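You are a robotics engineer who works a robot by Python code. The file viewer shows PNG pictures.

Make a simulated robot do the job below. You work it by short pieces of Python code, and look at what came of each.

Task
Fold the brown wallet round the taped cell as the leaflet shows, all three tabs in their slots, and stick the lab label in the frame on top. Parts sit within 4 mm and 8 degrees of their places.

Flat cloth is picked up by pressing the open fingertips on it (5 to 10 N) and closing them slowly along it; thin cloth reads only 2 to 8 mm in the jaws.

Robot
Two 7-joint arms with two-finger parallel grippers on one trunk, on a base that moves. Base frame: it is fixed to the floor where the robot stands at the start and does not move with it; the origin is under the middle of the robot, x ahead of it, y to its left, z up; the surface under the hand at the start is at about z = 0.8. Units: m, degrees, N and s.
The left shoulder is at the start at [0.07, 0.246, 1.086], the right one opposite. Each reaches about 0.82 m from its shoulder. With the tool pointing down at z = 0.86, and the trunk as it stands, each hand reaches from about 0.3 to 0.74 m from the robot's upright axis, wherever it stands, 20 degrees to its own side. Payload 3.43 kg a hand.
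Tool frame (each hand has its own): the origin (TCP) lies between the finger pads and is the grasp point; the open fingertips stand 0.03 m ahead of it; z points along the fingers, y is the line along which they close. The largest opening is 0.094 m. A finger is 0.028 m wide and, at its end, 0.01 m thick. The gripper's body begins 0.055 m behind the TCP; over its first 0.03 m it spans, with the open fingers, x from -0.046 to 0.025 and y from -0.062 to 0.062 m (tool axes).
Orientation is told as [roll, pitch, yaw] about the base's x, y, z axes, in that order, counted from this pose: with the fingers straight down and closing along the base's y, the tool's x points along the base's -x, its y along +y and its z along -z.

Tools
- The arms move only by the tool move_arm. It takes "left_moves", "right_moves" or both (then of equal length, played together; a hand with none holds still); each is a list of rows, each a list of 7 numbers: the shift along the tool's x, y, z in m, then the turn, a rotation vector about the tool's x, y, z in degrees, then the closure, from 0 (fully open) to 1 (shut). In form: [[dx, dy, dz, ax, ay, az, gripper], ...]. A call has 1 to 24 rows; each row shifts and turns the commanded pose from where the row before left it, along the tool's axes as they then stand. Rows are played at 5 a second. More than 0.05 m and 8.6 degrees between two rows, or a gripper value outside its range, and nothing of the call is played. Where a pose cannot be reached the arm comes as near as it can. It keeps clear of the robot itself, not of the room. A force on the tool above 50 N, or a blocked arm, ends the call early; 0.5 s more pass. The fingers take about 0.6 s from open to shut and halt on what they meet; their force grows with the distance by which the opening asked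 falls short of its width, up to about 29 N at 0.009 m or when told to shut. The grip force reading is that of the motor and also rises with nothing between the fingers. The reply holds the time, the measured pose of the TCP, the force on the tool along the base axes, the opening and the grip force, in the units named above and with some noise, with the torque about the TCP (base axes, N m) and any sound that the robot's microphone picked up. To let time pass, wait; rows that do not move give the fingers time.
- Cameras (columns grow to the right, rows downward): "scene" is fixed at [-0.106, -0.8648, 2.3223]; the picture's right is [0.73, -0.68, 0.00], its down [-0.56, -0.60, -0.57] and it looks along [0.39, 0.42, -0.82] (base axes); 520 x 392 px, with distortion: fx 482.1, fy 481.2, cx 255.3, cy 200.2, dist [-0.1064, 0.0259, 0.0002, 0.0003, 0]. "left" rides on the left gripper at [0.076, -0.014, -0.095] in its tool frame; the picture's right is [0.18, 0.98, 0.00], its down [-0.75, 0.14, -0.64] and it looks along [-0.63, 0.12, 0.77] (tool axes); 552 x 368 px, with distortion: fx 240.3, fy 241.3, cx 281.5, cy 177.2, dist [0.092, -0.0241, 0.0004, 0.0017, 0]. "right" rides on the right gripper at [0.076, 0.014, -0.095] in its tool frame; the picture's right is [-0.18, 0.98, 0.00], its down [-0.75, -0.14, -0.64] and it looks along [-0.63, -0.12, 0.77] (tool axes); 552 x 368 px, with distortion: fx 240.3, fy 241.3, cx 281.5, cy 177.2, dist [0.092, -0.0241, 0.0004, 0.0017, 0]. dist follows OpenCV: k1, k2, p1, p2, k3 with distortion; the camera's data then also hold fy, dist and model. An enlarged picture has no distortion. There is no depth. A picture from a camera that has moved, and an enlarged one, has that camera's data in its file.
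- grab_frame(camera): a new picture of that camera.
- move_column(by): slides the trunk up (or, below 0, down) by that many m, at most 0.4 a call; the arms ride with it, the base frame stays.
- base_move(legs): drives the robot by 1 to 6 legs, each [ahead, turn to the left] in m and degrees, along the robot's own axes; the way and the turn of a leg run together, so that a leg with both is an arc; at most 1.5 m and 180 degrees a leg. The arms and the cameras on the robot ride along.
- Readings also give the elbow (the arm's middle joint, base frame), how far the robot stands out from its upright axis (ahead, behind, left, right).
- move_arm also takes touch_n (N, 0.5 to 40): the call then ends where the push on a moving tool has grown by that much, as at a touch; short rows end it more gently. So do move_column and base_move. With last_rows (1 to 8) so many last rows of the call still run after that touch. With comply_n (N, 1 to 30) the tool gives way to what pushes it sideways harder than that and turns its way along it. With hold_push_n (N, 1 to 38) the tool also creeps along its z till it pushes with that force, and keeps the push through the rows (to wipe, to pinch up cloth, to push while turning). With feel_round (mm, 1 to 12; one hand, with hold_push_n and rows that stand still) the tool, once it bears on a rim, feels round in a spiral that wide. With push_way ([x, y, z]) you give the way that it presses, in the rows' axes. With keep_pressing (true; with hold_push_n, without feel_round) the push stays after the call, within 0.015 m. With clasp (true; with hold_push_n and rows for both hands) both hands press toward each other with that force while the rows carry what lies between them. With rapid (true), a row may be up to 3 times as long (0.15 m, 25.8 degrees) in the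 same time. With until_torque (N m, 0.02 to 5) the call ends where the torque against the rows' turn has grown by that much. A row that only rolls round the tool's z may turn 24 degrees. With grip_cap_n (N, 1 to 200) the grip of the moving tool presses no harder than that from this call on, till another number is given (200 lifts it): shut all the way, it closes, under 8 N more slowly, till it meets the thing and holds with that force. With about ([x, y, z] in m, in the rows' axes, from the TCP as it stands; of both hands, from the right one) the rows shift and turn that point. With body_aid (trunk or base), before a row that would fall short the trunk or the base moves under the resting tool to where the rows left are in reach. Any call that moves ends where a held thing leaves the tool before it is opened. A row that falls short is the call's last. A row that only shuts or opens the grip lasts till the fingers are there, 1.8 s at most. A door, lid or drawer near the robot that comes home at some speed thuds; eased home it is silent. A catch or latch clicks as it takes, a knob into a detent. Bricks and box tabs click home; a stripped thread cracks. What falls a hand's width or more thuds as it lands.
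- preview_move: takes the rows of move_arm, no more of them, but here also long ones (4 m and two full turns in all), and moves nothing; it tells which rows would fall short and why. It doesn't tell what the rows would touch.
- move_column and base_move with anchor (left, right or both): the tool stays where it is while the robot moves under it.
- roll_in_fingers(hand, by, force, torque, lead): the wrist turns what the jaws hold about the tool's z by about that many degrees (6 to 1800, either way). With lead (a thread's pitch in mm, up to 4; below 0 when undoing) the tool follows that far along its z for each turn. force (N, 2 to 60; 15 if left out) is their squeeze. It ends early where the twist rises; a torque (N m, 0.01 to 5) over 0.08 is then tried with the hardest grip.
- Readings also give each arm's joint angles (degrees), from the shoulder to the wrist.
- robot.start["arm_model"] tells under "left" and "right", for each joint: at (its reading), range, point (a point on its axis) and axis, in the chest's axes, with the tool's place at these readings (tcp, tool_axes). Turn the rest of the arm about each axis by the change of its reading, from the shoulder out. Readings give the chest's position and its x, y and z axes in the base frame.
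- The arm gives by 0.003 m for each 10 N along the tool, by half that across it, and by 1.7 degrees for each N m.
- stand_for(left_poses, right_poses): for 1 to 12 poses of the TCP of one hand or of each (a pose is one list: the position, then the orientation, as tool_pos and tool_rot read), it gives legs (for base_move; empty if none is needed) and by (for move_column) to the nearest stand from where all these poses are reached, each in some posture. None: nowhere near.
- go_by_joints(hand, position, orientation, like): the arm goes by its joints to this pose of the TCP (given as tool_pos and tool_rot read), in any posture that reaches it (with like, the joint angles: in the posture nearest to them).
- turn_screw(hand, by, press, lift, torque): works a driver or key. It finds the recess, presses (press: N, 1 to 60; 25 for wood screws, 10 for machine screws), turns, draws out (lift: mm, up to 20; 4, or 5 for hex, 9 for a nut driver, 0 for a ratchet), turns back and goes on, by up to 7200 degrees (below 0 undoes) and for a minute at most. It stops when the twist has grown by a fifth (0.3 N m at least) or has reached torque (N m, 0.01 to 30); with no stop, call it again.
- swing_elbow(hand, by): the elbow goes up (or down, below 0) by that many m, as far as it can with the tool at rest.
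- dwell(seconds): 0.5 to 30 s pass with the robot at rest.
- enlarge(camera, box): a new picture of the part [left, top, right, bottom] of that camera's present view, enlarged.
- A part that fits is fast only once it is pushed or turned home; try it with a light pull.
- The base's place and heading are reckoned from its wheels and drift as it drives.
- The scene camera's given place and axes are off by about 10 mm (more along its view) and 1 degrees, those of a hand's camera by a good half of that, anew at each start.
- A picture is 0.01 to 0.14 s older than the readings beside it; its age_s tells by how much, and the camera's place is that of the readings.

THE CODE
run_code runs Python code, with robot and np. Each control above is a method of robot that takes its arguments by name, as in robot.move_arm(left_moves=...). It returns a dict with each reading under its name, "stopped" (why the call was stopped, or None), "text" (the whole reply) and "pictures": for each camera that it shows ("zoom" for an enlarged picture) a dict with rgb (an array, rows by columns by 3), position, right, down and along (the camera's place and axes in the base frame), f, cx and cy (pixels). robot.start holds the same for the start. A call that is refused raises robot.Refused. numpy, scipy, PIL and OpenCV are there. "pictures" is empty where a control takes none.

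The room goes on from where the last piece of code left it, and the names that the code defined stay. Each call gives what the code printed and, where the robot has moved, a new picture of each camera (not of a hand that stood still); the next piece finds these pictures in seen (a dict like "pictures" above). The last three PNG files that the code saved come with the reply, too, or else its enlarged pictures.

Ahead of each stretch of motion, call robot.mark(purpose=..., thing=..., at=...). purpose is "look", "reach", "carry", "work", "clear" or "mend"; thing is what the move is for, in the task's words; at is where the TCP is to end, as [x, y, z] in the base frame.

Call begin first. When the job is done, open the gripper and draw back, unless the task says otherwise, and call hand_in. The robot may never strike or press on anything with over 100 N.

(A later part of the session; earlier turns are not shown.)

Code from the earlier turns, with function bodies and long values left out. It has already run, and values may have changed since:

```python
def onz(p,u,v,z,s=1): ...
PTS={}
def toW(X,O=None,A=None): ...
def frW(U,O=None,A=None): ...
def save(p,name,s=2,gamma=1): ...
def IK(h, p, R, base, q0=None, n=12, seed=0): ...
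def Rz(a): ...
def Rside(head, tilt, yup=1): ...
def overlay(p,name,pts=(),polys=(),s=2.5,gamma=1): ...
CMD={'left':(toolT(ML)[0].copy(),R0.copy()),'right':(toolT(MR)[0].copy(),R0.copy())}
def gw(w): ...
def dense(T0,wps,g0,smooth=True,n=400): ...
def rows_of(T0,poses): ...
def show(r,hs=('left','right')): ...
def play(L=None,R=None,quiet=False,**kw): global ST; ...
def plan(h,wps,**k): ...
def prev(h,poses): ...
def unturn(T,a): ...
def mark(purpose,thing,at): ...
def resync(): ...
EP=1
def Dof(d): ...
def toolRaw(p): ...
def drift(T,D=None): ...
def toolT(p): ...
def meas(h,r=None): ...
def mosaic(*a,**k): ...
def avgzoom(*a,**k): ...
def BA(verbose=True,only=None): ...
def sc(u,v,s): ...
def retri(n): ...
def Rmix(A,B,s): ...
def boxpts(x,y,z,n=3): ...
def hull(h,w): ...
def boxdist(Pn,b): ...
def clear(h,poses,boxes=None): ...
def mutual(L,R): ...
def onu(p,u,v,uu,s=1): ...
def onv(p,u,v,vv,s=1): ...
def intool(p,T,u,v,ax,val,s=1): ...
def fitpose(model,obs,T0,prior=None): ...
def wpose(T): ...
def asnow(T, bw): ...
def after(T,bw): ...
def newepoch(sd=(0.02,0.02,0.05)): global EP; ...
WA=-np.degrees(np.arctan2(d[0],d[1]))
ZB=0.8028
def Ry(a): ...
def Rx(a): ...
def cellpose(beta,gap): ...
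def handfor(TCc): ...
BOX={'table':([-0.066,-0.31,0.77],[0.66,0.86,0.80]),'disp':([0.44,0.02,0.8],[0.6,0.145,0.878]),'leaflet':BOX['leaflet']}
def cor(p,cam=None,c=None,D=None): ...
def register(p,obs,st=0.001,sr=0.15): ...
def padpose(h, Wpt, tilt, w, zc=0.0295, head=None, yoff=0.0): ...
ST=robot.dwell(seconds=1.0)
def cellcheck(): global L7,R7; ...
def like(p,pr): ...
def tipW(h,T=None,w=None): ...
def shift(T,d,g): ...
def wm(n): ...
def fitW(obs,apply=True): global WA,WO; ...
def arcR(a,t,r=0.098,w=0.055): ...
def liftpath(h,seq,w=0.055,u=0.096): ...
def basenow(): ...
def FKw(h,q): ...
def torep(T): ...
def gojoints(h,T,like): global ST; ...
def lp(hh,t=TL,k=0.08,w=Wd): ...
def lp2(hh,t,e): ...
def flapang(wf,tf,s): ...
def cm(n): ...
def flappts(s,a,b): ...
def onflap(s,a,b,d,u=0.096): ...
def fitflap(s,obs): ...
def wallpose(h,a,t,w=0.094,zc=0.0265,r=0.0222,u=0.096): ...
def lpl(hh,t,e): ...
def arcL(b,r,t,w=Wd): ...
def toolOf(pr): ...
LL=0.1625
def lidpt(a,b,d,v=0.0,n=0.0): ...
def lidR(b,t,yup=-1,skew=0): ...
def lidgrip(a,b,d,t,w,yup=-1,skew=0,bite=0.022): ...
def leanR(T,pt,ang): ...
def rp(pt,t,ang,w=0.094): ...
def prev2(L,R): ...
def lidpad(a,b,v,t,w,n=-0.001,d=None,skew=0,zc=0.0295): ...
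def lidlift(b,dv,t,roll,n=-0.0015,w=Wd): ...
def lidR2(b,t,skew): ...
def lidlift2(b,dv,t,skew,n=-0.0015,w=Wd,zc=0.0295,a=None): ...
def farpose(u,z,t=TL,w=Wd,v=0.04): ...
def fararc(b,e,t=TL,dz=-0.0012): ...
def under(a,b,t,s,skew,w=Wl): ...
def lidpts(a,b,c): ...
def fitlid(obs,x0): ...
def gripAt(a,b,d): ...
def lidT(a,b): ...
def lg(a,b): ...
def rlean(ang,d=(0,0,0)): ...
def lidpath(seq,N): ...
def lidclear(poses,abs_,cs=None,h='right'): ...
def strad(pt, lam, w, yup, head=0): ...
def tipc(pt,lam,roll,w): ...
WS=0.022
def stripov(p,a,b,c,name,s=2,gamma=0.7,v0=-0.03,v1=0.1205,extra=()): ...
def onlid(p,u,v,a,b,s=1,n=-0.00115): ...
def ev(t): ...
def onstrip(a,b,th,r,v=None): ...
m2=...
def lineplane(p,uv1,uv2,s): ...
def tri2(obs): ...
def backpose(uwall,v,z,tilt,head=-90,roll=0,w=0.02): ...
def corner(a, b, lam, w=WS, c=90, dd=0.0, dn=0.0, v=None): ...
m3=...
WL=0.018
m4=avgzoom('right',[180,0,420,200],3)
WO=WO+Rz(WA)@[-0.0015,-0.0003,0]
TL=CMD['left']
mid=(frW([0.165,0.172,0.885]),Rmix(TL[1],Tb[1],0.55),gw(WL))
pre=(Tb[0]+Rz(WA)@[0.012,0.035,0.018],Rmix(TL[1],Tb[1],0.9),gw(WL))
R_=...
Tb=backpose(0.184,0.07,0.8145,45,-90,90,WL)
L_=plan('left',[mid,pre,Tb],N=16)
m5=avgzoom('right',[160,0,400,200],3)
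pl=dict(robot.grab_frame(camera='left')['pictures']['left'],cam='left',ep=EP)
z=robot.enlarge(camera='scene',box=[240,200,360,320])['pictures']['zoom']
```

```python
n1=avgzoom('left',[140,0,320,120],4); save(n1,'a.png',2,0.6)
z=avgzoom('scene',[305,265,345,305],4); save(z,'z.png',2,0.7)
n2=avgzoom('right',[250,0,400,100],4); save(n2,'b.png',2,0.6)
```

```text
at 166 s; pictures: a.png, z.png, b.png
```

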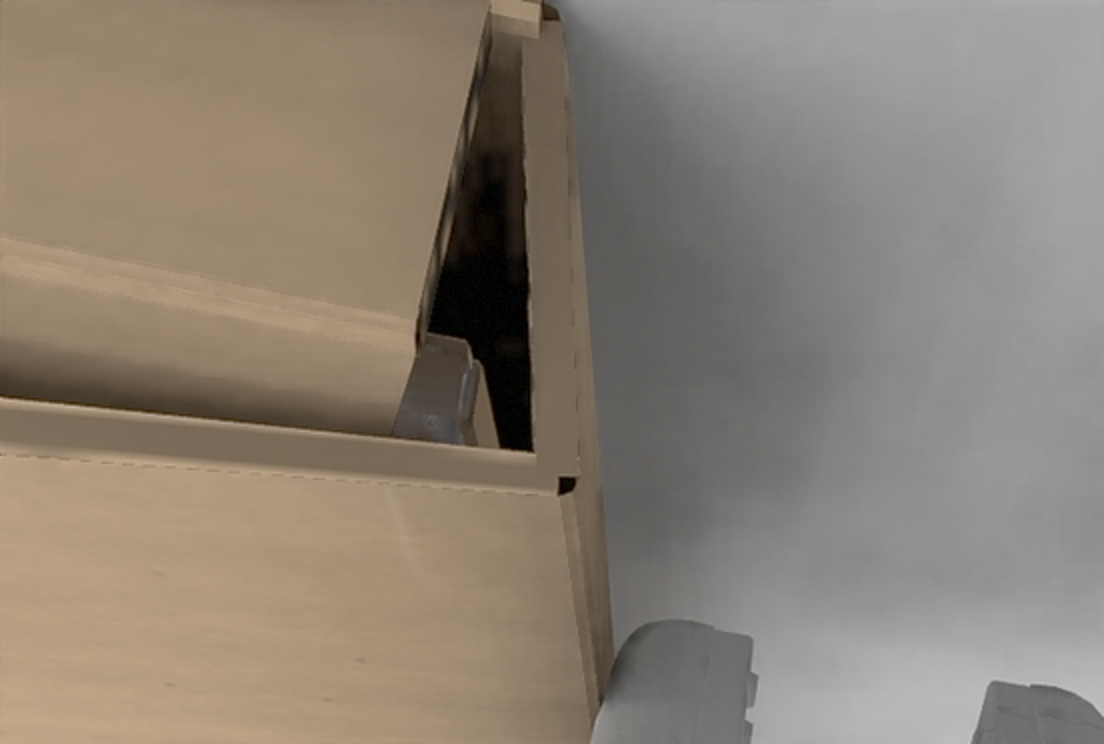

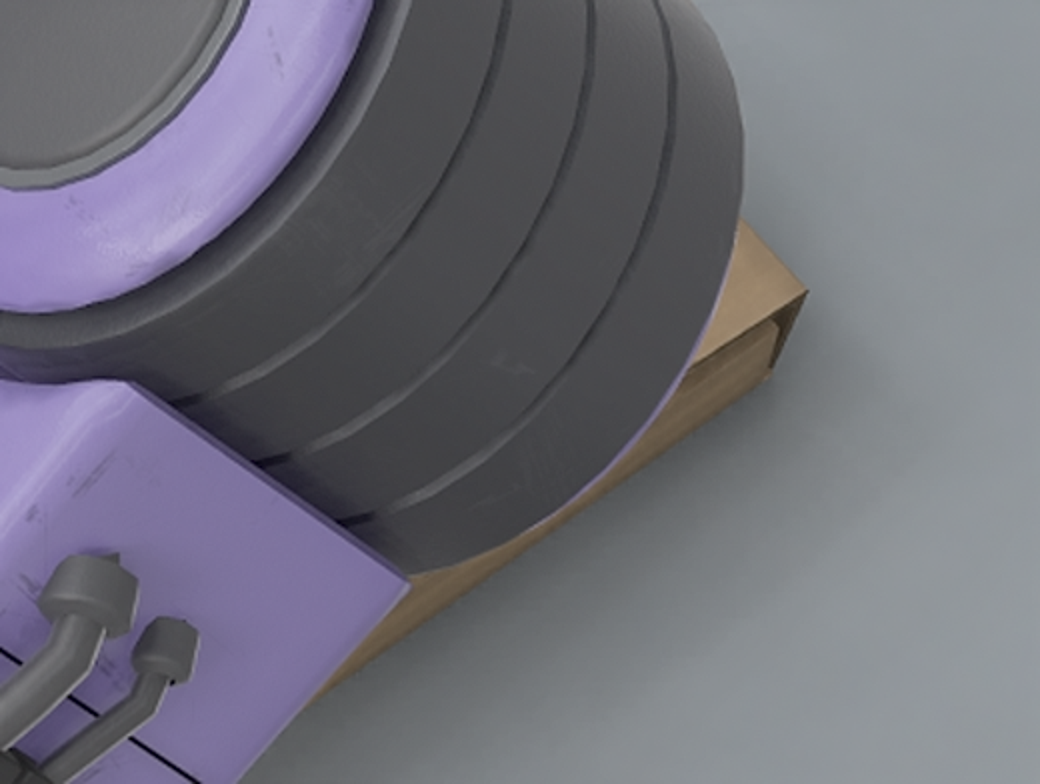

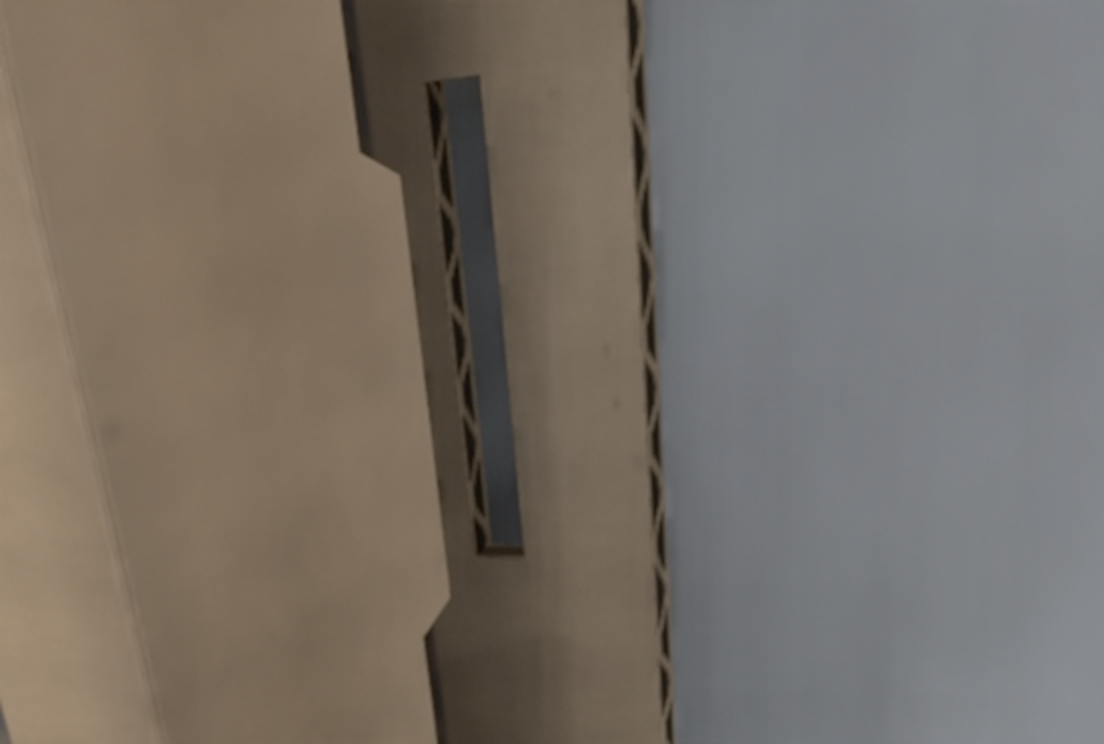

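```python
q=cor(n1)
B=onv(q,540,37,0.1205,2); print('base corner',B,'hinge1',onv(q,543,21,0.1205,2),'hinge2',onv(q,558,477,0.1205,2),'lid edge',onv(q,0,426,0.1205,2), 'on z',toW(onz(q,540,37,ZB,2)))
print('side wall top back',onu(q,415,325,B[0]-0.003,2),'bottom',onu(q,487,12,B[0]-0.003,2),onv(q,487,12,0.1216,2),'top z',toW(onz(q,415,325,0.8228,2)),toW(onz(q,0,245,0.8228,2)))
n2['w']=0.5
g=register(n2,[(frW([0.0158,-0.0166,ZB]),*sc(424,82,2)),(frW([0.0112,-0.0166,ZB]),*sc(479,76,2)),(frW([0.0112,0.0166,ZB]),*sc(523,555,2)),(frW([0.0158,0.0166,ZB]),*sc(477,555,2))])
print('cam',toW(g['position']),'front edge',toW(onz(g,629,0,ZB,2)),toW(onz(g,661,740,ZB,2)))
for z in (0.814,0.816,0.818,0.820,0.822):
    print(z,'tip',toW(onz(g,400,175,z,2)),toW(onz(g,451,598,z,2)),'root',toW(onz(g,360,152,z+0.0035,2)),toW(onz(g,424,637,z+0.0035,2)))
for z in (0.842,0.844,0.846): print('crease',toW(onz(g,75,330,z,2)))
T=toolOf(g); print([toW(T[0]+T[1]@[0,s*0.011,0.03]) for s in (1,-1)], lidpt(88,174,LL),lidpt(80,174,LL))
T=meas('left'); print(toW(T[0]+T[1]@[0.014,-0.019,0.03]))
```

```text
base corner [0.1788 0.1205 0.8014] hinge1 [0.1788 0.1205 0.8004] hinge2 [0.1833 0.1205 0.8253] lid edge [0.1562 0.1205 0.8282] on z [0.1791 0.1223 0.8028]
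side wall top back [0.1758 0.1241 0.8207] bottom [0.1758 0.1201 0.8003] [0.1762 0.1216 0.8015] top z [0.1767 0.1278 0.8228] [0.158  0.1275 0.8228]
reg [-0.   1.3 -0.5] [0.04 0.01 0.01] [ 0.1  0.6  0.4  0.2  0.1 -0.3 -0.6 -0.6]
cam [-0.0662 -0.0343  0.936 ] front edge [-0.0004 -0.0197  0.8028] [-0.0002  0.0317  0.8028]
0.814 tip [ 0.0116 -0.0131  0.814 ] [0.0115 0.0159 0.814 ] root [ 0.0123 -0.0153  0.8175] [0.0121 0.0176 0.8175]
0.816 tip [ 0.0103 -0.0134  0.816 ] [0.0102 0.0151 0.816 ] root [ 0.011  -0.0156  0.8195] [0.0108 0.0167 0.8195]
0.818 tip [ 0.0091 -0.0138  0.818 ] [0.0089 0.0142 0.818 ] root [ 0.0096 -0.0159  0.8215] [0.0095 0.0159 0.8215]
0.82 tip [ 0.0078 -0.0141  0.82  ] [0.0077 0.0134 0.82  ] root [ 0.0083 -0.0162  0.8235] [0.0081 0.015  0.8235]
0.822 tip [ 0.0065 -0.0145  0.822 ] [0.0064 0.0126 0.822 ] root [ 0.007  -0.0166  0.8255] [0.0068 0.0141 0.8255]
crease [ 0.0187 -0.0114  0.842 ]
crease [ 0.0169 -0.0119  0.844 ]
crease [ 0.0151 -0.0124  0.846 ]
[array([0.013 , 0.0511, 0.8291]), array([0.0308, 0.0511, 0.8419])] [0.015  0.     0.8442] [0.0185 0.     0.8438]
[0.1843 0.0772 0.8152]
at 166 s; pictures: none, as the robot has not moved
```

```python
L_=plan('left',[shift(CMD['left'],(-0.0055,0,0),gw(WL))],N=4)
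R_=plan('right',[shift(CMD['right'],(0.0,0,-0.0125),gw(WS))],N=4)
mark('work','three tabs into their slots',R_[-1][0]); r=play(L=L_,R=R_)
n3=avgzoom('left',[140,0,320,120],3); save(n3,'a.png',2,0.6)
n4=avgzoom('right',[250,0,400,100],3); save(n4,'b.png',2,0.6)
```

```text
t 166.8 stopped: None base [0.1424, -0.2642, -19.5] chest z 1.0876
  left W [0.1995 0.0893 0.8463] err mm [ 1.7 -2.2  0.7] deg [-0.1 -0.1  0.1] F(W) [ 2.7 -0.5  1.4] M(W) [-0.02 -0.02  0.04] w 0.0178 g 0.0 q [69, 66, 97, 111, -56, -54, -35] elb [0.5  0.14 1.04]
  right W [0.0054 0.0503 0.8489] err mm [ 0.8  0.2 -0. ] deg [ 0.   0.2 -0.1] F(W) [-1.9  0.1  0.5] M(W) [0.01 0.02 0.03] w 0.0219 g 1.1 q [122, -11, 64, 126, -90, -80, 66] elb [ 0.38 -0.53  1.23]
  > left joints allow a turn about the tool's z of: [140.0, -300.0]
  > right joints allow a turn about the tool's z of: [100.0, -230.0]
at 167 s; pictures: scene, right, left, a.png, b.png
```

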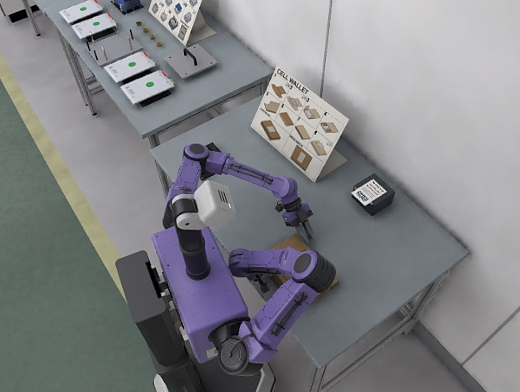

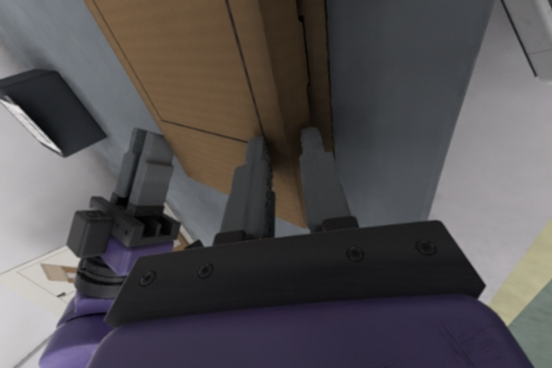

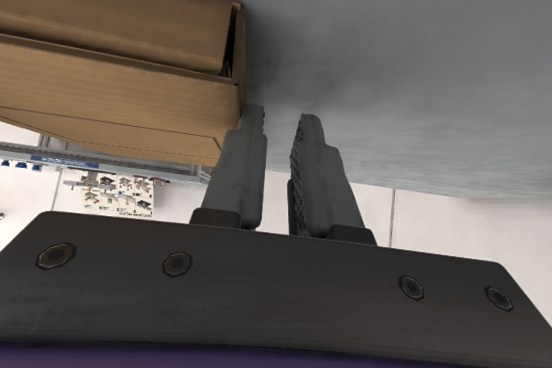

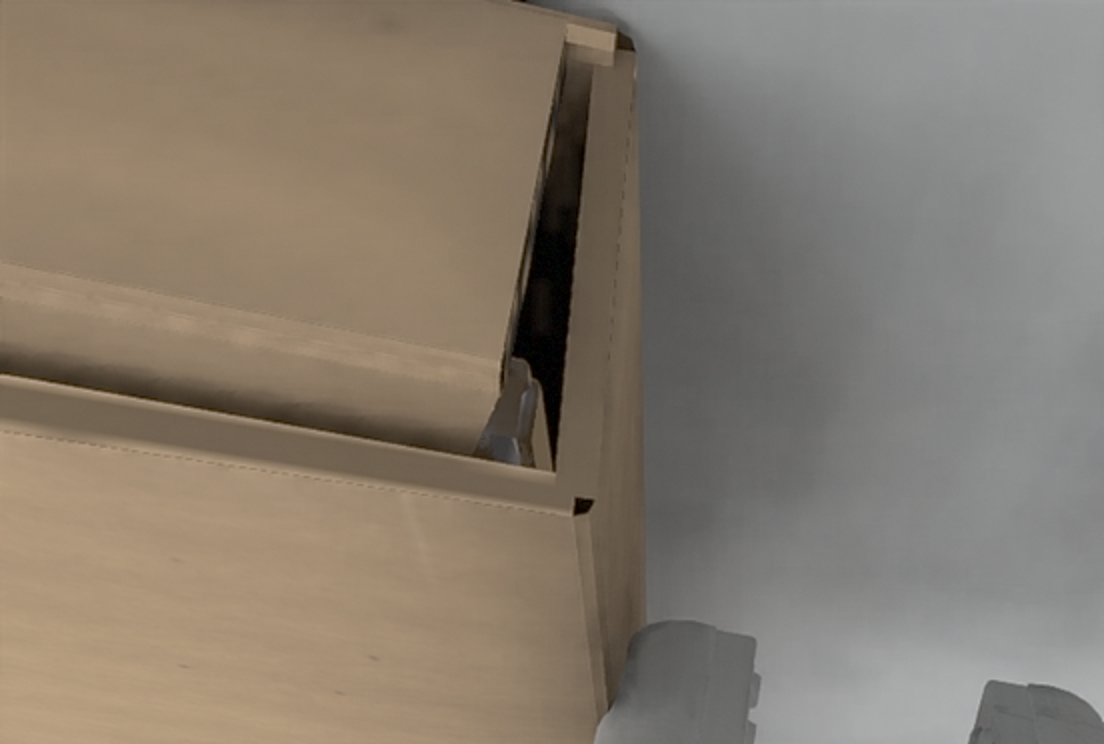

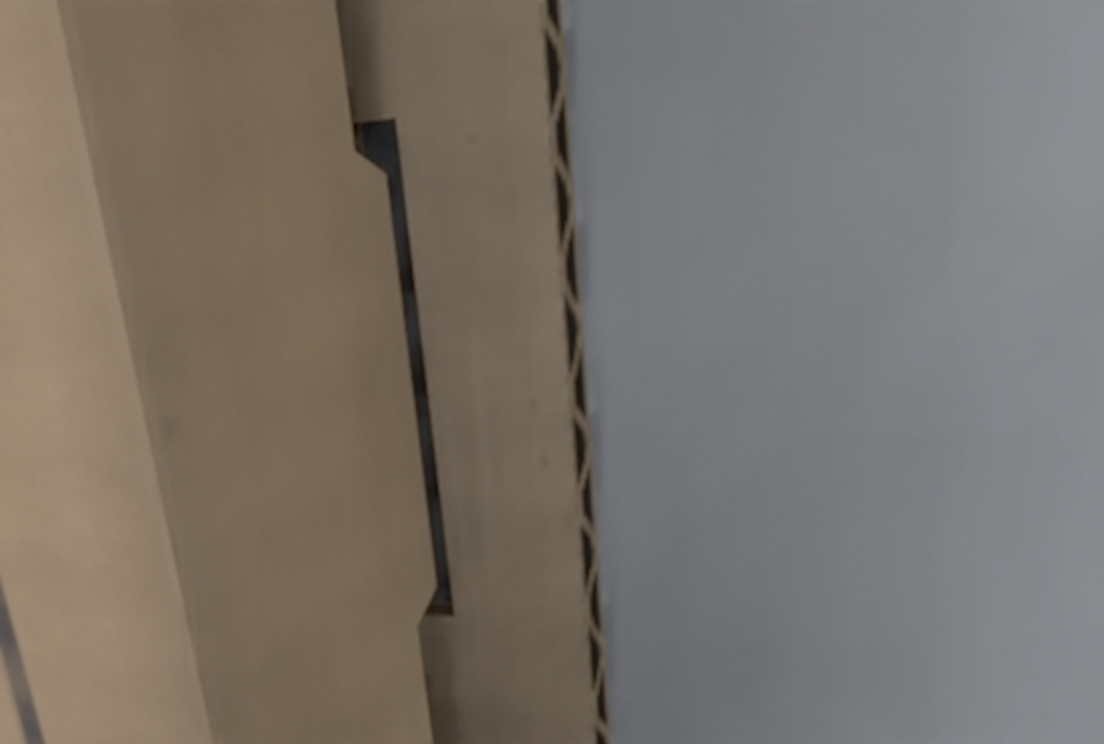

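```python
q=cor(n3)
print('hinge1',onv(q,615,50,0.1205,2),'hinge2',onv(q,575,497,0.1205,2),'lid edge',onv(q,0,403,0.1205,2))
n4['w']=1
g=register(n4,[(frW([0.0112,-0.0166,ZB]),*sc(395,119,2)),(frW([0.0112,0.0166,ZB]),*sc(454,615,2))])
print('cam',toW(g['position']),'front edge',toW(onz(g,543,0,ZB,2)),toW(onz(g,596,740,ZB,2)))
for z in (0.803,0.8045,0.806,0.8075):
    print(z,'tip',toW(onz(g,387,175,z,2)),toW(onz(g,437,589,z,2)),'root',toW(onz(g,355,150,z+0.003,2)),toW(onz(g,418,625,z+0.003,2)))
for z in (0.830,0.832,0.834): print('crease',toW(onz(g,135,372,z,2)))
T=toolOf(g); print([toW(T[0]+T[1]@[0,s*0.011,0.03]) for s in (1,-1)])
```

```text
hinge1 [0.1785 0.1205 0.802 ] hinge2 [0.18   0.1205 0.8264] lid edge [0.1524 0.1205 0.8271]
reg [-0.2 -0.2 -1. ] [-0.    0.03 -0.03] [ 0.4  0.2 -0.4 -0.3]
cam [-0.0656 -0.0341  0.9238] front edge [-0.0003 -0.0218  0.8028] [-0.0004  0.0259  0.8028]
0.803 tip [ 0.0123 -0.0135  0.803 ] [0.0123 0.0146 0.803 ] root [ 0.0126 -0.0156  0.806 ] [0.0124 0.0162 0.806 ]
0.8045 tip [ 0.0113 -0.0137  0.8045] [0.0113 0.014  0.8045] root [ 0.0116 -0.0159  0.8075] [0.0115 0.0156 0.8075]
0.806 tip [ 0.0104 -0.014   0.806 ] [0.0103 0.0134 0.806 ] root [ 0.0106 -0.0161  0.809 ] [0.0105 0.0149 0.809 ]
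0.8075 tip [ 0.0094 -0.0143  0.8075] [0.0094 0.0128 0.8075] root [ 0.0096 -0.0163  0.8105] [0.0095 0.0143 0.8105]
crease [ 0.0148 -0.009   0.83  ]
crease [ 0.0131 -0.0095  0.832 ]
crease [ 0.0114 -0.0101  0.834 ]
[array([0.0135, 0.051 , 0.8167]), array([0.0314, 0.051 , 0.8295])]
at 167 s; pictures: none, as the robot has not moved
```

```python
T0=CMD['right']
R_=[shift(T0,(0.0013,0,-d),gw(WS)) for d in (0.001,0.0025,0.004,0.0055,0.007,0.008)]
mark('work','three tabs into their slots',R_[-1][0]); r=play(R=R_,touch_n=9); show(r,('left',))
n5=avgzoom('left',[140,0,320,120],3); save(n5,'a.png',2,0.6)
n6=avgzoom('right',[250,0,400,100],3); save(n6,'b.png',2,0.6)
```

```text
t 168.7 stopped: stopped in row 6 (right hand): the force on the tool changed by as much as was asked; the commanded pose now lies on the row's line, as far along as the tool got base [0.1424, -0.2642, -19.5] chest z 1.0874
  right W [0.0066 0.0503 0.845 ] err mm [0. 0. 0.] deg [0. 0. 0.] F(W) [-0.6  0.6  0.6] M(W) [-0.03 -0.02  0.01] w 0.0219 g 0.2 q [122, -11, 64, 126, -91, -80, 67] elb [ 0.38 -0.52  1.22]
  > right joints allow a turn about the tool's z of: [100.0, -230.0]
  > heard: click, click, click
  > stopped in row 6 (right hand): the force on the tool changed by as much as was asked; the commanded pose now lies on the row's line, as far along as the tool got
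t 168.7 stopped: stopped in row 6 (right hand): the force on the tool changed by as much as was asked; the commanded pose now lies on the row's line, as far along as the tool got base [0.1424, -0.2642, -19.5] chest z 1.0874
  left W [0.1994 0.0894 0.8461] err mm [ 1.6 -2.1  0.5] deg [-0.  -0.1  0.1] F(W) [ 0.1 -0.1  0.5] M(W) [-0.01  0.02  0.01] w 0.0178 g 0.0 q [69, 66, 97, 111, -56, -54, -35] elb [0.5  0.14 1.04]
  > right joints allow a turn about the tool's z of: [100.0, -230.0]
  > heard: click, click, click
  > stopped in row 6 (right hand): the force on the tool changed by as much as was asked; the commanded pose now lies on the row's line, as far along as the tool got
at 169 s; pictures: scene, right, a.png, b.png
```

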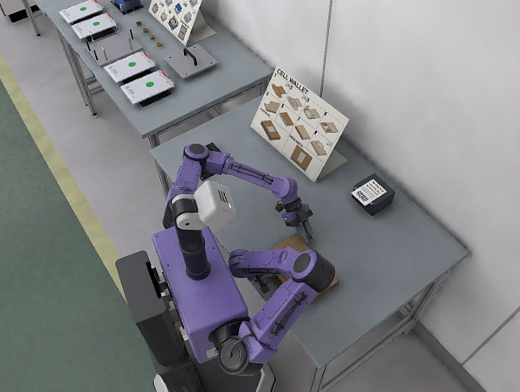

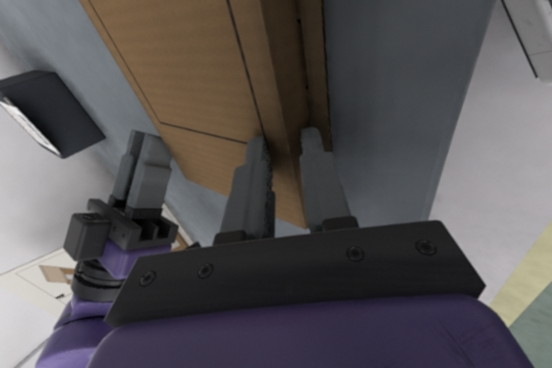

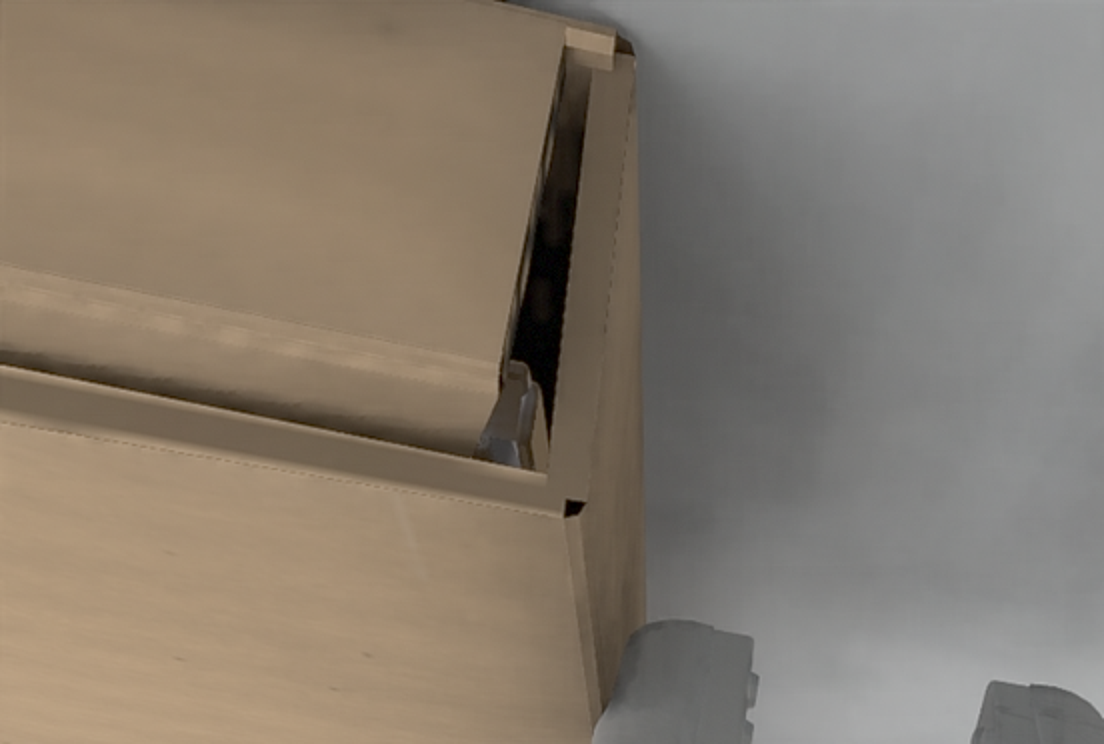

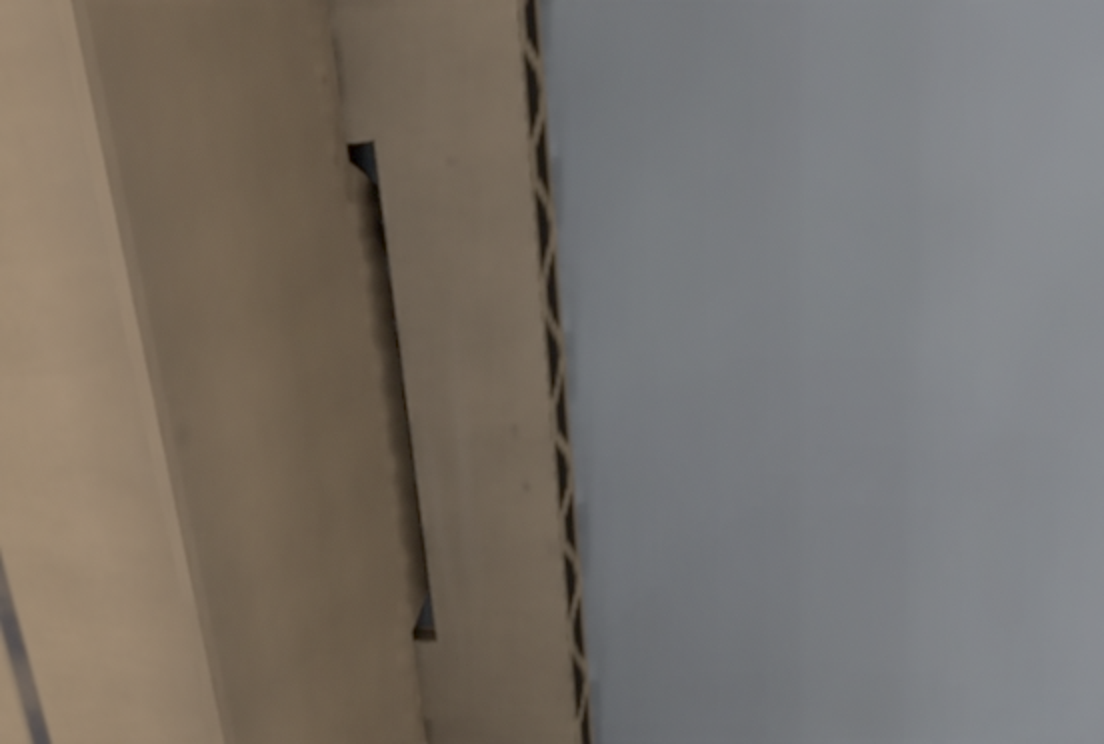

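```python
for k in ('lab_nr','lab_fr','lab_fl'): print(k,toW(PTS[k]))
nr,fr,fl=[toW(PTS[k]) for k in ('lab_nr','lab_fr','lab_fl')]
LN=nr+(fl-fr)/2; LH=np.degrees(np.arctan2(*(fr-nr)[[1,0]])); print(LN,LH)
def hp(pt,tilt,w,head=0,yup=-1):
    R=Rside(WA+head,tilt,yup); return (frW(pt)-R@[0,0,0.03],R,gw(w))
b=basenow()
for yup in (-1,1):
    for dz in (0,0.1,0.16):
        for nm,T in (('pick',hp(LN+[0.015,0,0],0,0.02,0,yup)),('place',hp([0.052,0,0.845],15,0.02,0,yup))):
            s=IK('left',T[0],T[1],(b[0],b[1],b[2],b[3]+dz),[63,34,93,83,-50,74,-4],8); print(yup,dz,nm,[(float(o[0]),o[1].astype(int).tolist()) for o in s[:3]])
    for tilt in (10,20,30):
        T=hp([0.052,0,0.845+0.001*(tilt-15)],tilt,0.02,0,yup); print(tilt,end=' '); r=prev('left',[shift(CMD['left'],(0,0,0.1),0.8),T])
```

```text
lab_nr [0.4411 0.0418 0.8755]
lab_fr [0.5545 0.0415 0.878 ]
lab_fl [0.5545 0.1168 0.8775]
[0.4411 0.0794 0.8753] -0.1531253872272052
-1 0 pick [(0.0001, [72, 33, 80, 82, -45, 78, 1]), (0.0005, [43, 28, 122, 82, -59, 63, -15]), (0.0029, [107, 5, 20, 82, -143, -82, -92])]
-1 0 place [(0.0015, [-2, 17, 107, 130, -109, 113, -60]), (0.0049, [113, -23, 49, 130, -65, -146, -42])]
-1 0.1 pick [(0.0001, [62, 25, 78, 65, -54, 75, 14]), (0.0005, [39, 21, 118, 65, -73, 59, 4]), (0.003, [90, -2, 15, 65, -143, -82, -87])]
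-1 0.1 place [(0.0009, [5, 22, 99, 115, -105, 115, -41]), (0.0051, [89, -23, 35, 115, -72, -157, -35]), (0.0052, [40, 19, 69, 115, -146, -161, -93])]
-1 0.16 pick [(0.0002, [57, 16, 77, 48, -58, 71, 25]), (0.003, [77, -7, 7, 48, -141, -77, -85])]
-1 0.16 place [(0.0007, [9, 21, 94, 103, -102, 115, -30]), (0.0047, [44, 13, 59, 104, -139, -158, -81]), (0.0048, [76, -20, 29, 104, -82, -156, -39])]
10 2 rows: left hand would fall short: row 2 (row 2: the arm would meet the other arm; short by 0.085 m and 59.0 degrees; another posture of the arm reaches the last pose; with body_aid the robot looks for a place from which the rows are in reach)
20 2 rows: left hand would fall short: row 2 (row 2: joint 4, 5 at its end (1 is at the shoulder); short by 0.123 m and 89.0 degrees; the last pose is in reach with the trunk moved by 0.05 m; with body_aid the robot looks for a place from which the rows are in reach)
30 2 rows: left hand would fall short: row 2 (row 2: joint 4 at its end (1 is at the shoulder); short by 0.125 m and 95.0 degrees; the last pose is in reach with the trunk moved by 0.1 m; with body_aid the robot looks for a place from which the rows are in reach)
1 0 pick [(0.0018, [105, 9, 25, 82, -14, 83, -144]), (0.0027, [50, 31, 112, 82, -56, 68, 168])]
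1 0 place [(0.0021, [5, 19, 102, 130, -110, 122, 118]), (0.0049, [113, -23, 49, 130, -2, 146, -159])]
1 0.1 pick [(0.0017, [84, 11, 35, 65, -27, 83, -147]), (0.0021, [70, 22, 65, 65, -47, 79, -161])]
1 0.1 place [(0.0021, [12, 23, 93, 115, -105, 123, 137]), (0.0054, [89, -23, 35, 115, -27, 157, -170])]
1 0.16 pick [(0.0016, [70, 7, 40, 48, -32, 78, -143]), (0.0019, [55, 16, 80, 48, -60, 70, -156])]
1 0.16 place [(0.0023, [16, 21, 88, 103, -101, 123, 148]), (0.0049, [77, -23, 28, 104, -29, 152, -167])]
10 2 rows: left hand would fall short: row 2 (row 2: joint 4 at its end (1 is at the shoulder); short by 0.131 m and 53.0 degrees; another posture of the arm reaches the last pose; with body_aid the robot looks for a place from which the rows are in reach)
20 2 rows: left hand would fall short: row 2 (row 2: joint 4 at its end (1 is at the shoulder); short by 0.117 m and 44.0 degrees; the last pose is in reach with the trunk moved by 0.05 m; with body_aid the robot looks for a place from which the rows are in reach)
30 2 rows: left hand would fall short: row 2 (row 2: joint 4 at its end (1 is at the shoulder); short by 0.1 m and 35.0 degrees; the last pose is in reach with the trunk moved by 0.1 m; with body_aid the robot looks for a place from which the rows are in reach)
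at 169 s; pictures: scene
```

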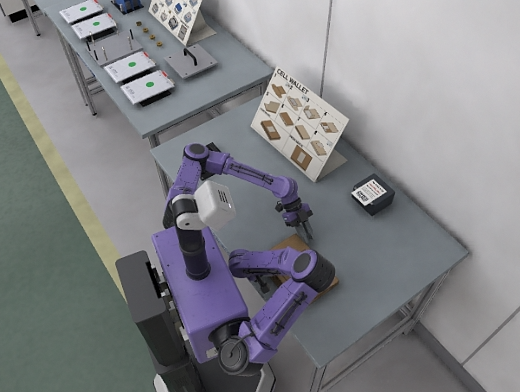

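```python
WP=0.024
Tpre=hp(LN+[-0.04,0,0.0],0,WP)
q0=np.array(ST['left_joint angles'])
s=IK('left',Tpre[0],Tpre[1],basenow(),[60,38,95,90,-52,70,-8],4); print(s); q1=s[0][1]
P=[FKw('left',q0+(q1-q0)*t)[:2]+(gw(WL),) for t in np.linspace(0,1,15)]
print([toW(p[0]+p[1]@[0,0,0.03]).round(3).tolist() for p in P])
BOX['wal']=([0,-0.123,0.8],[0.18,0.125,0.829])
clear('left',P)
Tw=strad((0.02,-0.17,0.91),18,WS,-1); T0=CMD['right']
R_=plan('right',[shift(T0,(-0.012,-0.002,0.022),gw(WS)),strad((0.005,-0.04,0.88),28,WS,-1),Tw],v=0.035,w=6); r=prev('right',R_); clear('right',R_)
```

```text
[(np.float64(0.0001), array([ 68.,  38.,  83.,  96., -51.,  88.,  -6.]), array([ 0.3,  0.4, -0.1])), (np.float64(0.003), array([ 106.,   15.,   31.,   96., -146.,  -96.,  -96.]), array([0.35, 0.31, 0.05]))]
[[0.199, 0.067, 0.825], [0.214, 0.04, 0.838], [0.232, 0.017, 0.851], [0.251, -0.001, 0.865], [0.271, -0.014, 0.878], [0.292, -0.022, 0.89], [0.313, -0.025, 0.899], [0.332, -0.023, 0.907], [0.351, -0.018, 0.911], [0.367, -0.008, 0.913], [0.381, 0.004, 0.912], [0.391, 0.019, 0.907], [0.398, 0.036, 0.9], [0.4, 0.055, 0.89], [0.398, 0.073, 0.877]]
table {'f+': (15.4, 0), 'f-': (15.3, 0), 'body': (30.4, 14), 'cam': (33.1, 3), 'wrist': (33.2, 14)}
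disp {'f+': (37.3, 13)}
leaflet {}
wal {'f+': (27.8, 0), 'f-': (-0.2, 0), 'cam': (7.1, 4), 'wrist': (4.4, 14)}
10 rows: right hand would fall short: row 7 (row 7: joint 4 at its end (1 is at the shoulder); short by 0.021 m and 1.0 degrees; another posture of the arm reaches the last pose; with body_aid the robot looks for a place from which the rows are in reach)
table {'f+': (17.9, 0), 'f-': (36.7, 0)}
disp {}
leaflet {}
wal {'f+': (-5.4, 0), 'f-': (7.7, 0)}
at 169 s; pictures: scene
```

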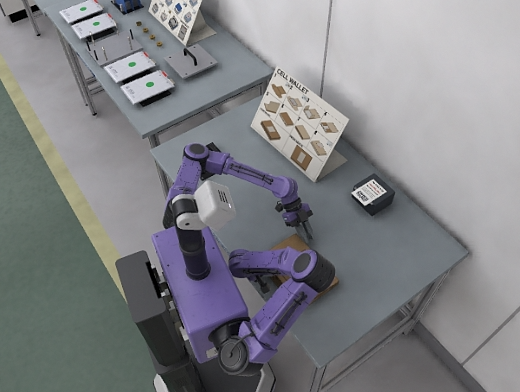

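```python
mark('clear','closed wallet',CMD['right'][0]+[0,0,0.11])
c0=ST['chest position'][2]
ST=robot.move_column(by=0.11); resync(); show(ST)
pr=mosaic('right',[100,0,460,240],2.5); save(pr,'r.png',1.2,0.7)
pl=dict(robot.grab_frame(camera='left')['pictures']['left'],cam='left',ep=EP); save(pl,'l.png',2,0.8)
z=robot.enlarge(camera='scene',box=[240,200,360,320])['pictures']['zoom']; save(z,'z.png',2)
```

```text
t 170.6 stopped: None base [0.1424, -0.2642, -19.5] chest z 1.1969
  left W [0.1985 0.0899 0.9565] err mm [-2.2 -0.1  0.7] deg [-0.   0.  -0.1] F(W) [ 0.1  0.5 -0.8] M(W) [-0.01 -0.02 -0.03] w 0.0179 g 0.1 q [69, 66, 97, 111, -56, -54, -35] elb [0.5  0.14 1.15]
  right W [0.0068 0.0497 0.9541] err mm [-0.3 -1.7  0.1] deg [-0.2 -0.2  0. ] F(W) [ 0.3  0.1 -0.7] M(W) [-0.01 -0.    0.04] w 0.0216 g 0.1 q [122, -11, 64, 126, -91, -80, 67] elb [ 0.38 -0.52  1.34]
at 171 s; pictures: scene, right, left, r.png, l.png, z.png
```

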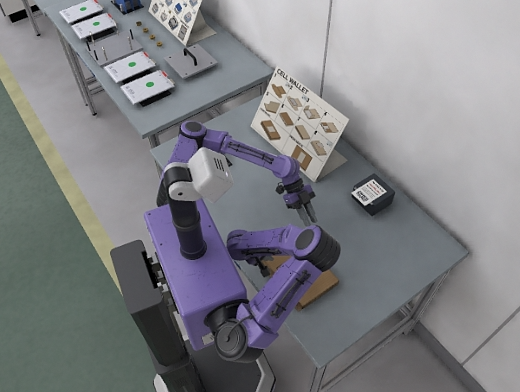

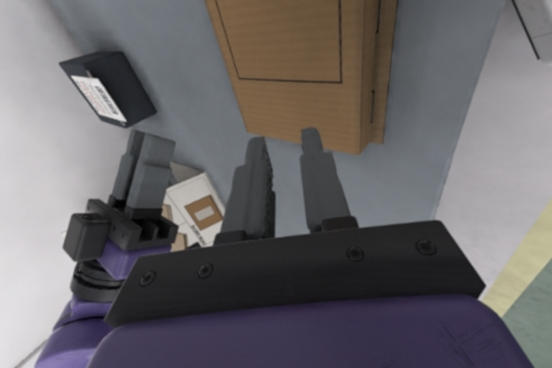

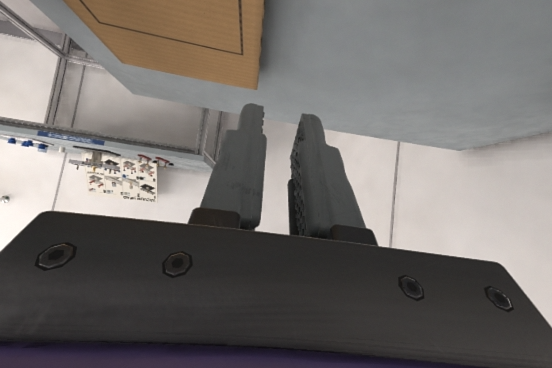

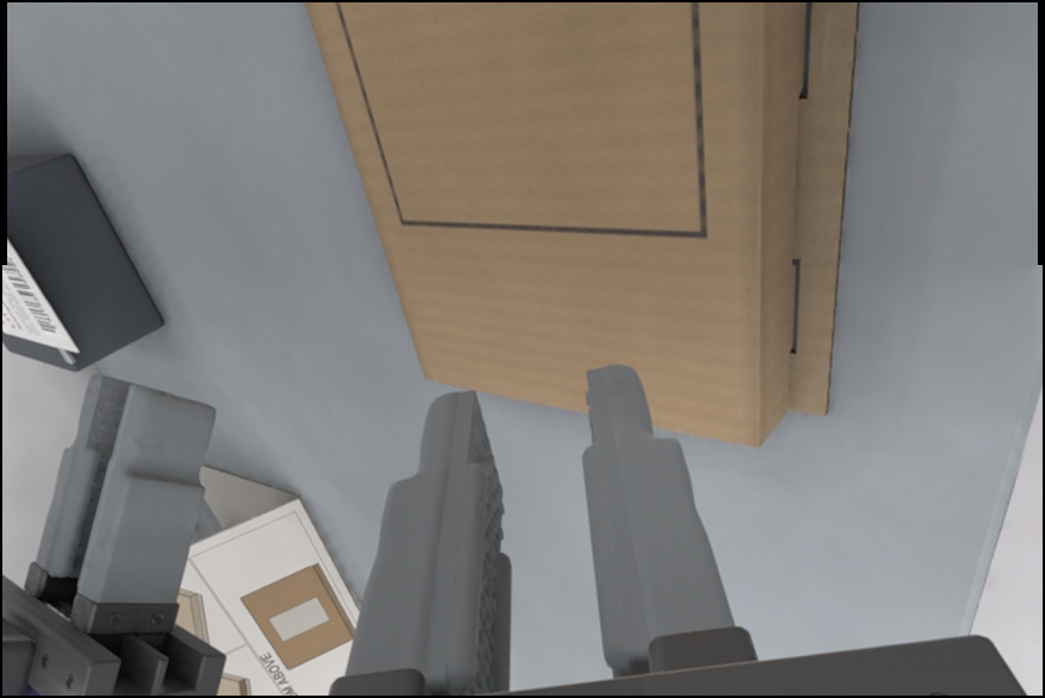

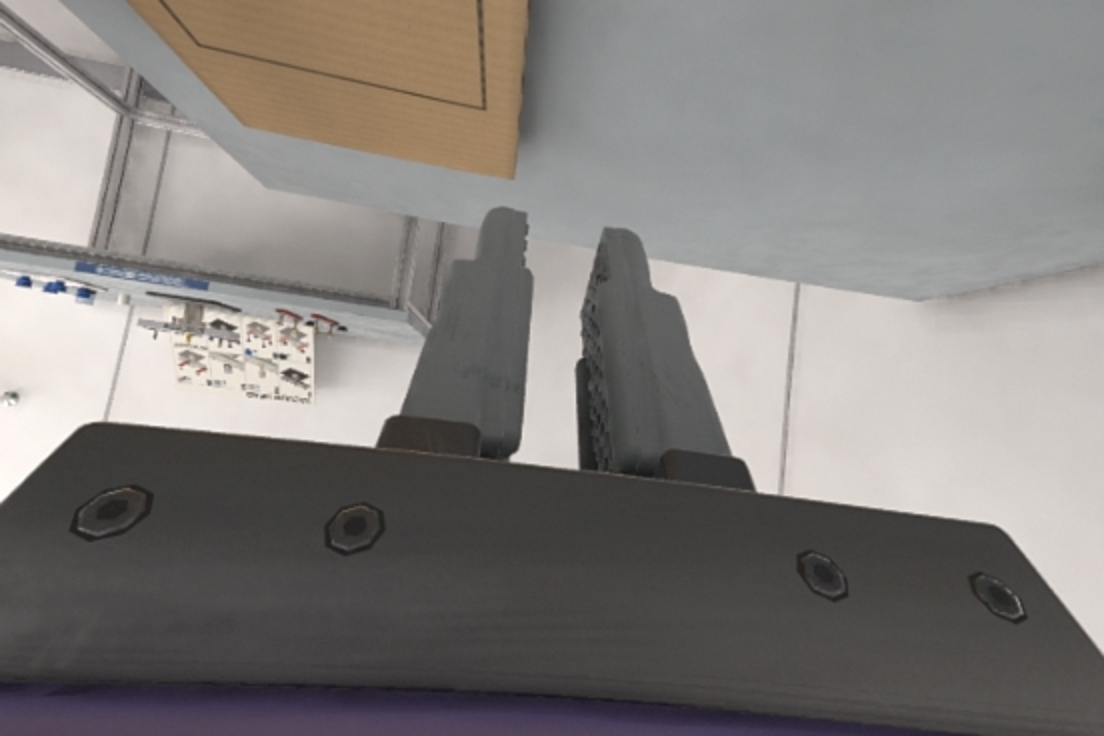

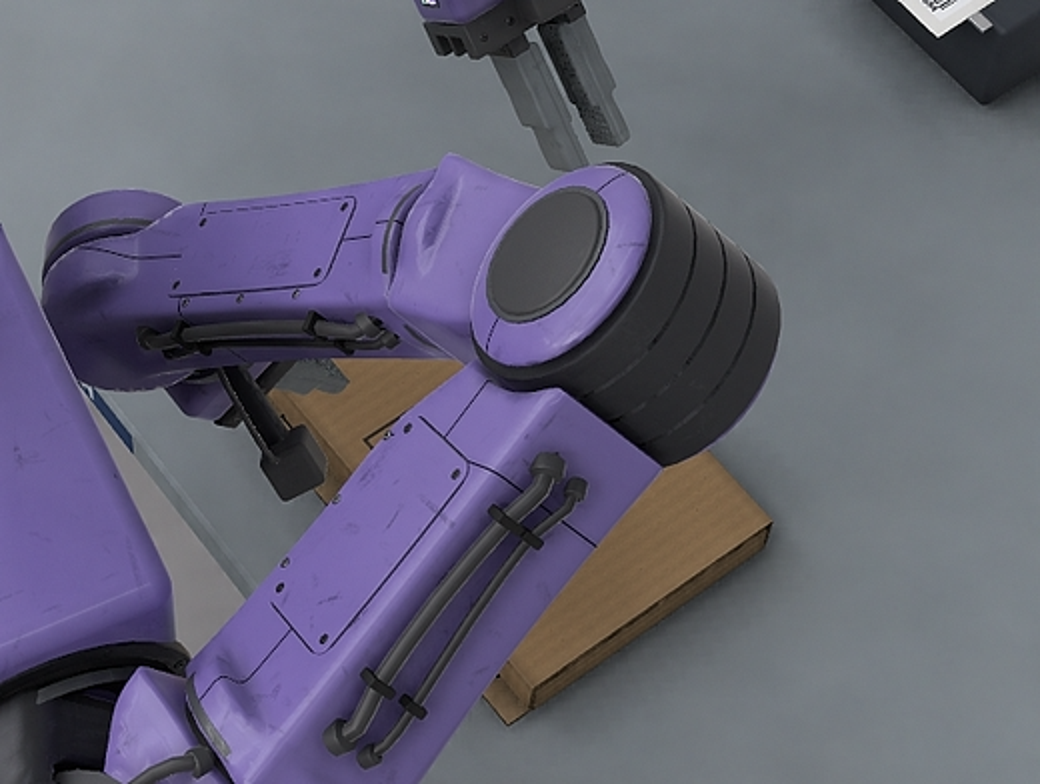

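```python
ZT=0.8281
pr0=pr; pl0=pl
q=cor(pr); print('R: frame nl',toW(onz(q,704,235,ZT,1.2)),'fl',toW(onz(q,403,223,ZT,1.2)),'lid nl',toW(onz(q,760,446,ZT,1.2)),'fl',toW(onz(q,424,378,ZT,1.2)),'base fl',toW(onz(q,827,415,ZB,1.2)))
q=cor(pl); print('L: frame nr',toW(onz(q,199,46,ZT,2)),'fr',toW(onz(q,484,107,ZT,2)),'lid nr',toW(onz(q,244,125,ZT,2)),'fr',toW(onz(q,514,179,ZT,2)))
Tpre=hp(LN+[-0.035,0,0.002],12,WL)
q0=np.array(ST['left_joint angles'])
s=IK('left',Tpre[0],Tpre[1],basenow(),[60,38,95,90,-52,70,-8],4); print(s); q1=s[0][1]
P=[FKw('left',q0+(q1-q0)*t)[:2]+(gw(WL),) for t in np.linspace(0,1,15)]
print([toW(p[0]+p[1]@[0,0,0.03]).round(3).tolist() for p in P])
clear('left',P); mutual(P,[CMD['right']+(gw(WS),)]*15)
a=avgzoom('right',[60,60,150,140],4); save(a,'a.png',2,0.8)
```

```text
R: frame nl [0.0333 0.0475 0.8281] fl [0.1618 0.0474 0.8281] lid nl [0.0153 0.1209 0.8281] fl [0.1787 0.1207 0.8281] base fl [0.0007 0.1207 0.8028]
L: frame nr [ 0.0317 -0.0492  0.8281] fr [ 0.1636 -0.044   0.8281] lid nr [ 0.0166 -0.1213  0.8281] fr [ 0.1818 -0.1173  0.8281]
[(np.float64(0.0001), array([ 63.,  33.,  81.,  85., -42.,  79.,  -0.]), array([ 0.3 ,  0.38, -0.12])), (np.float64(0.0028), array([  98.,    6.,   24.,   85., -143.,  -81.,  -94.]), array([0.36, 0.27, 0.01]))]
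[[0.2, 0.068, 0.933], [0.215, 0.042, 0.94], [0.233, 0.02, 0.947], [0.253, 0.003, 0.953], [0.275, -0.01, 0.958], [0.297, -0.018, 0.961], [0.319, -0.021, 0.961], [0.34, -0.02, 0.959], [0.359, -0.015, 0.954], [0.376, -0.006, 0.947], [0.39, 0.006, 0.937], [0.4, 0.021, 0.925], [0.407, 0.037, 0.912], [0.408, 0.055, 0.897], [0.405, 0.074, 0.882]]
table {}
disp {'f+': (32.7, 13), 'f-': (35.5, 14)}
leaflet {}
wal {}
hands apart (0.1029, 14, 'wrist', 'f-')
at 171 s; pictures: a.png
```

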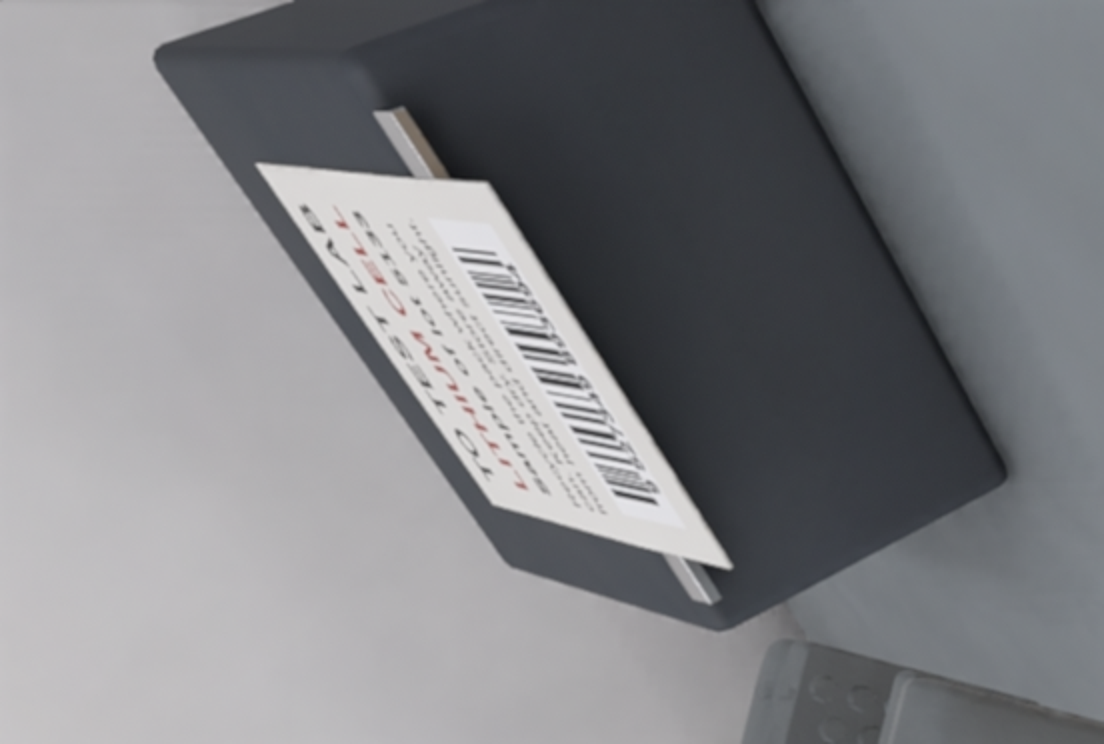

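```python
aR=a
mark('reach','lab label',Tpre[0]); gojoints('left',Tpre,q1)
pl=dict(robot.grab_frame(camera='left')['pictures']['left'],cam='left',ep=EP)
overlay(pl,'l.png',pts=[PTS[k] for k in ('lab_nr','lab_fr','lab_fl')],s=2,gamma=0.7)
aL=avgzoom('left',[200,0,380,150],4); overlay(aL,'a.png',pts=[PTS[k] for k in ('lab_nr','lab_fr','lab_fl')],s=2,gamma=0.7)
aR2=avgzoom('right',[60,60,180,150],4); overlay(aR2,'b.png',pts=[PTS[k] for k in ('lab_nr','lab_fr','lab_fl')]+[meas('left')[0]+meas('left')[1]@[x,y,0.03] for x in (-0.014,0.014) for y in (-0.009,0.009)],s=2,gamma=0.7)
```

```text
t 173.8 stopped: None base [0.1424, -0.2642, -19.5] chest z 1.1969
  left W [0.3759 0.0789 0.8829] err mm [-0.9 -0.4 -0.6] deg [-0.1  0.2  0. ] F(W) [ 0.2 -0.1  0.4] M(W) [0.02 0.01 0.05] w 0.0179 g 0.1 q [65, 33, 78, 84, -41, 79, 1] elb [ 0.55 -0.01  1.08]
at 174 s; pictures: scene, left, l.png, a.png, b.png
```

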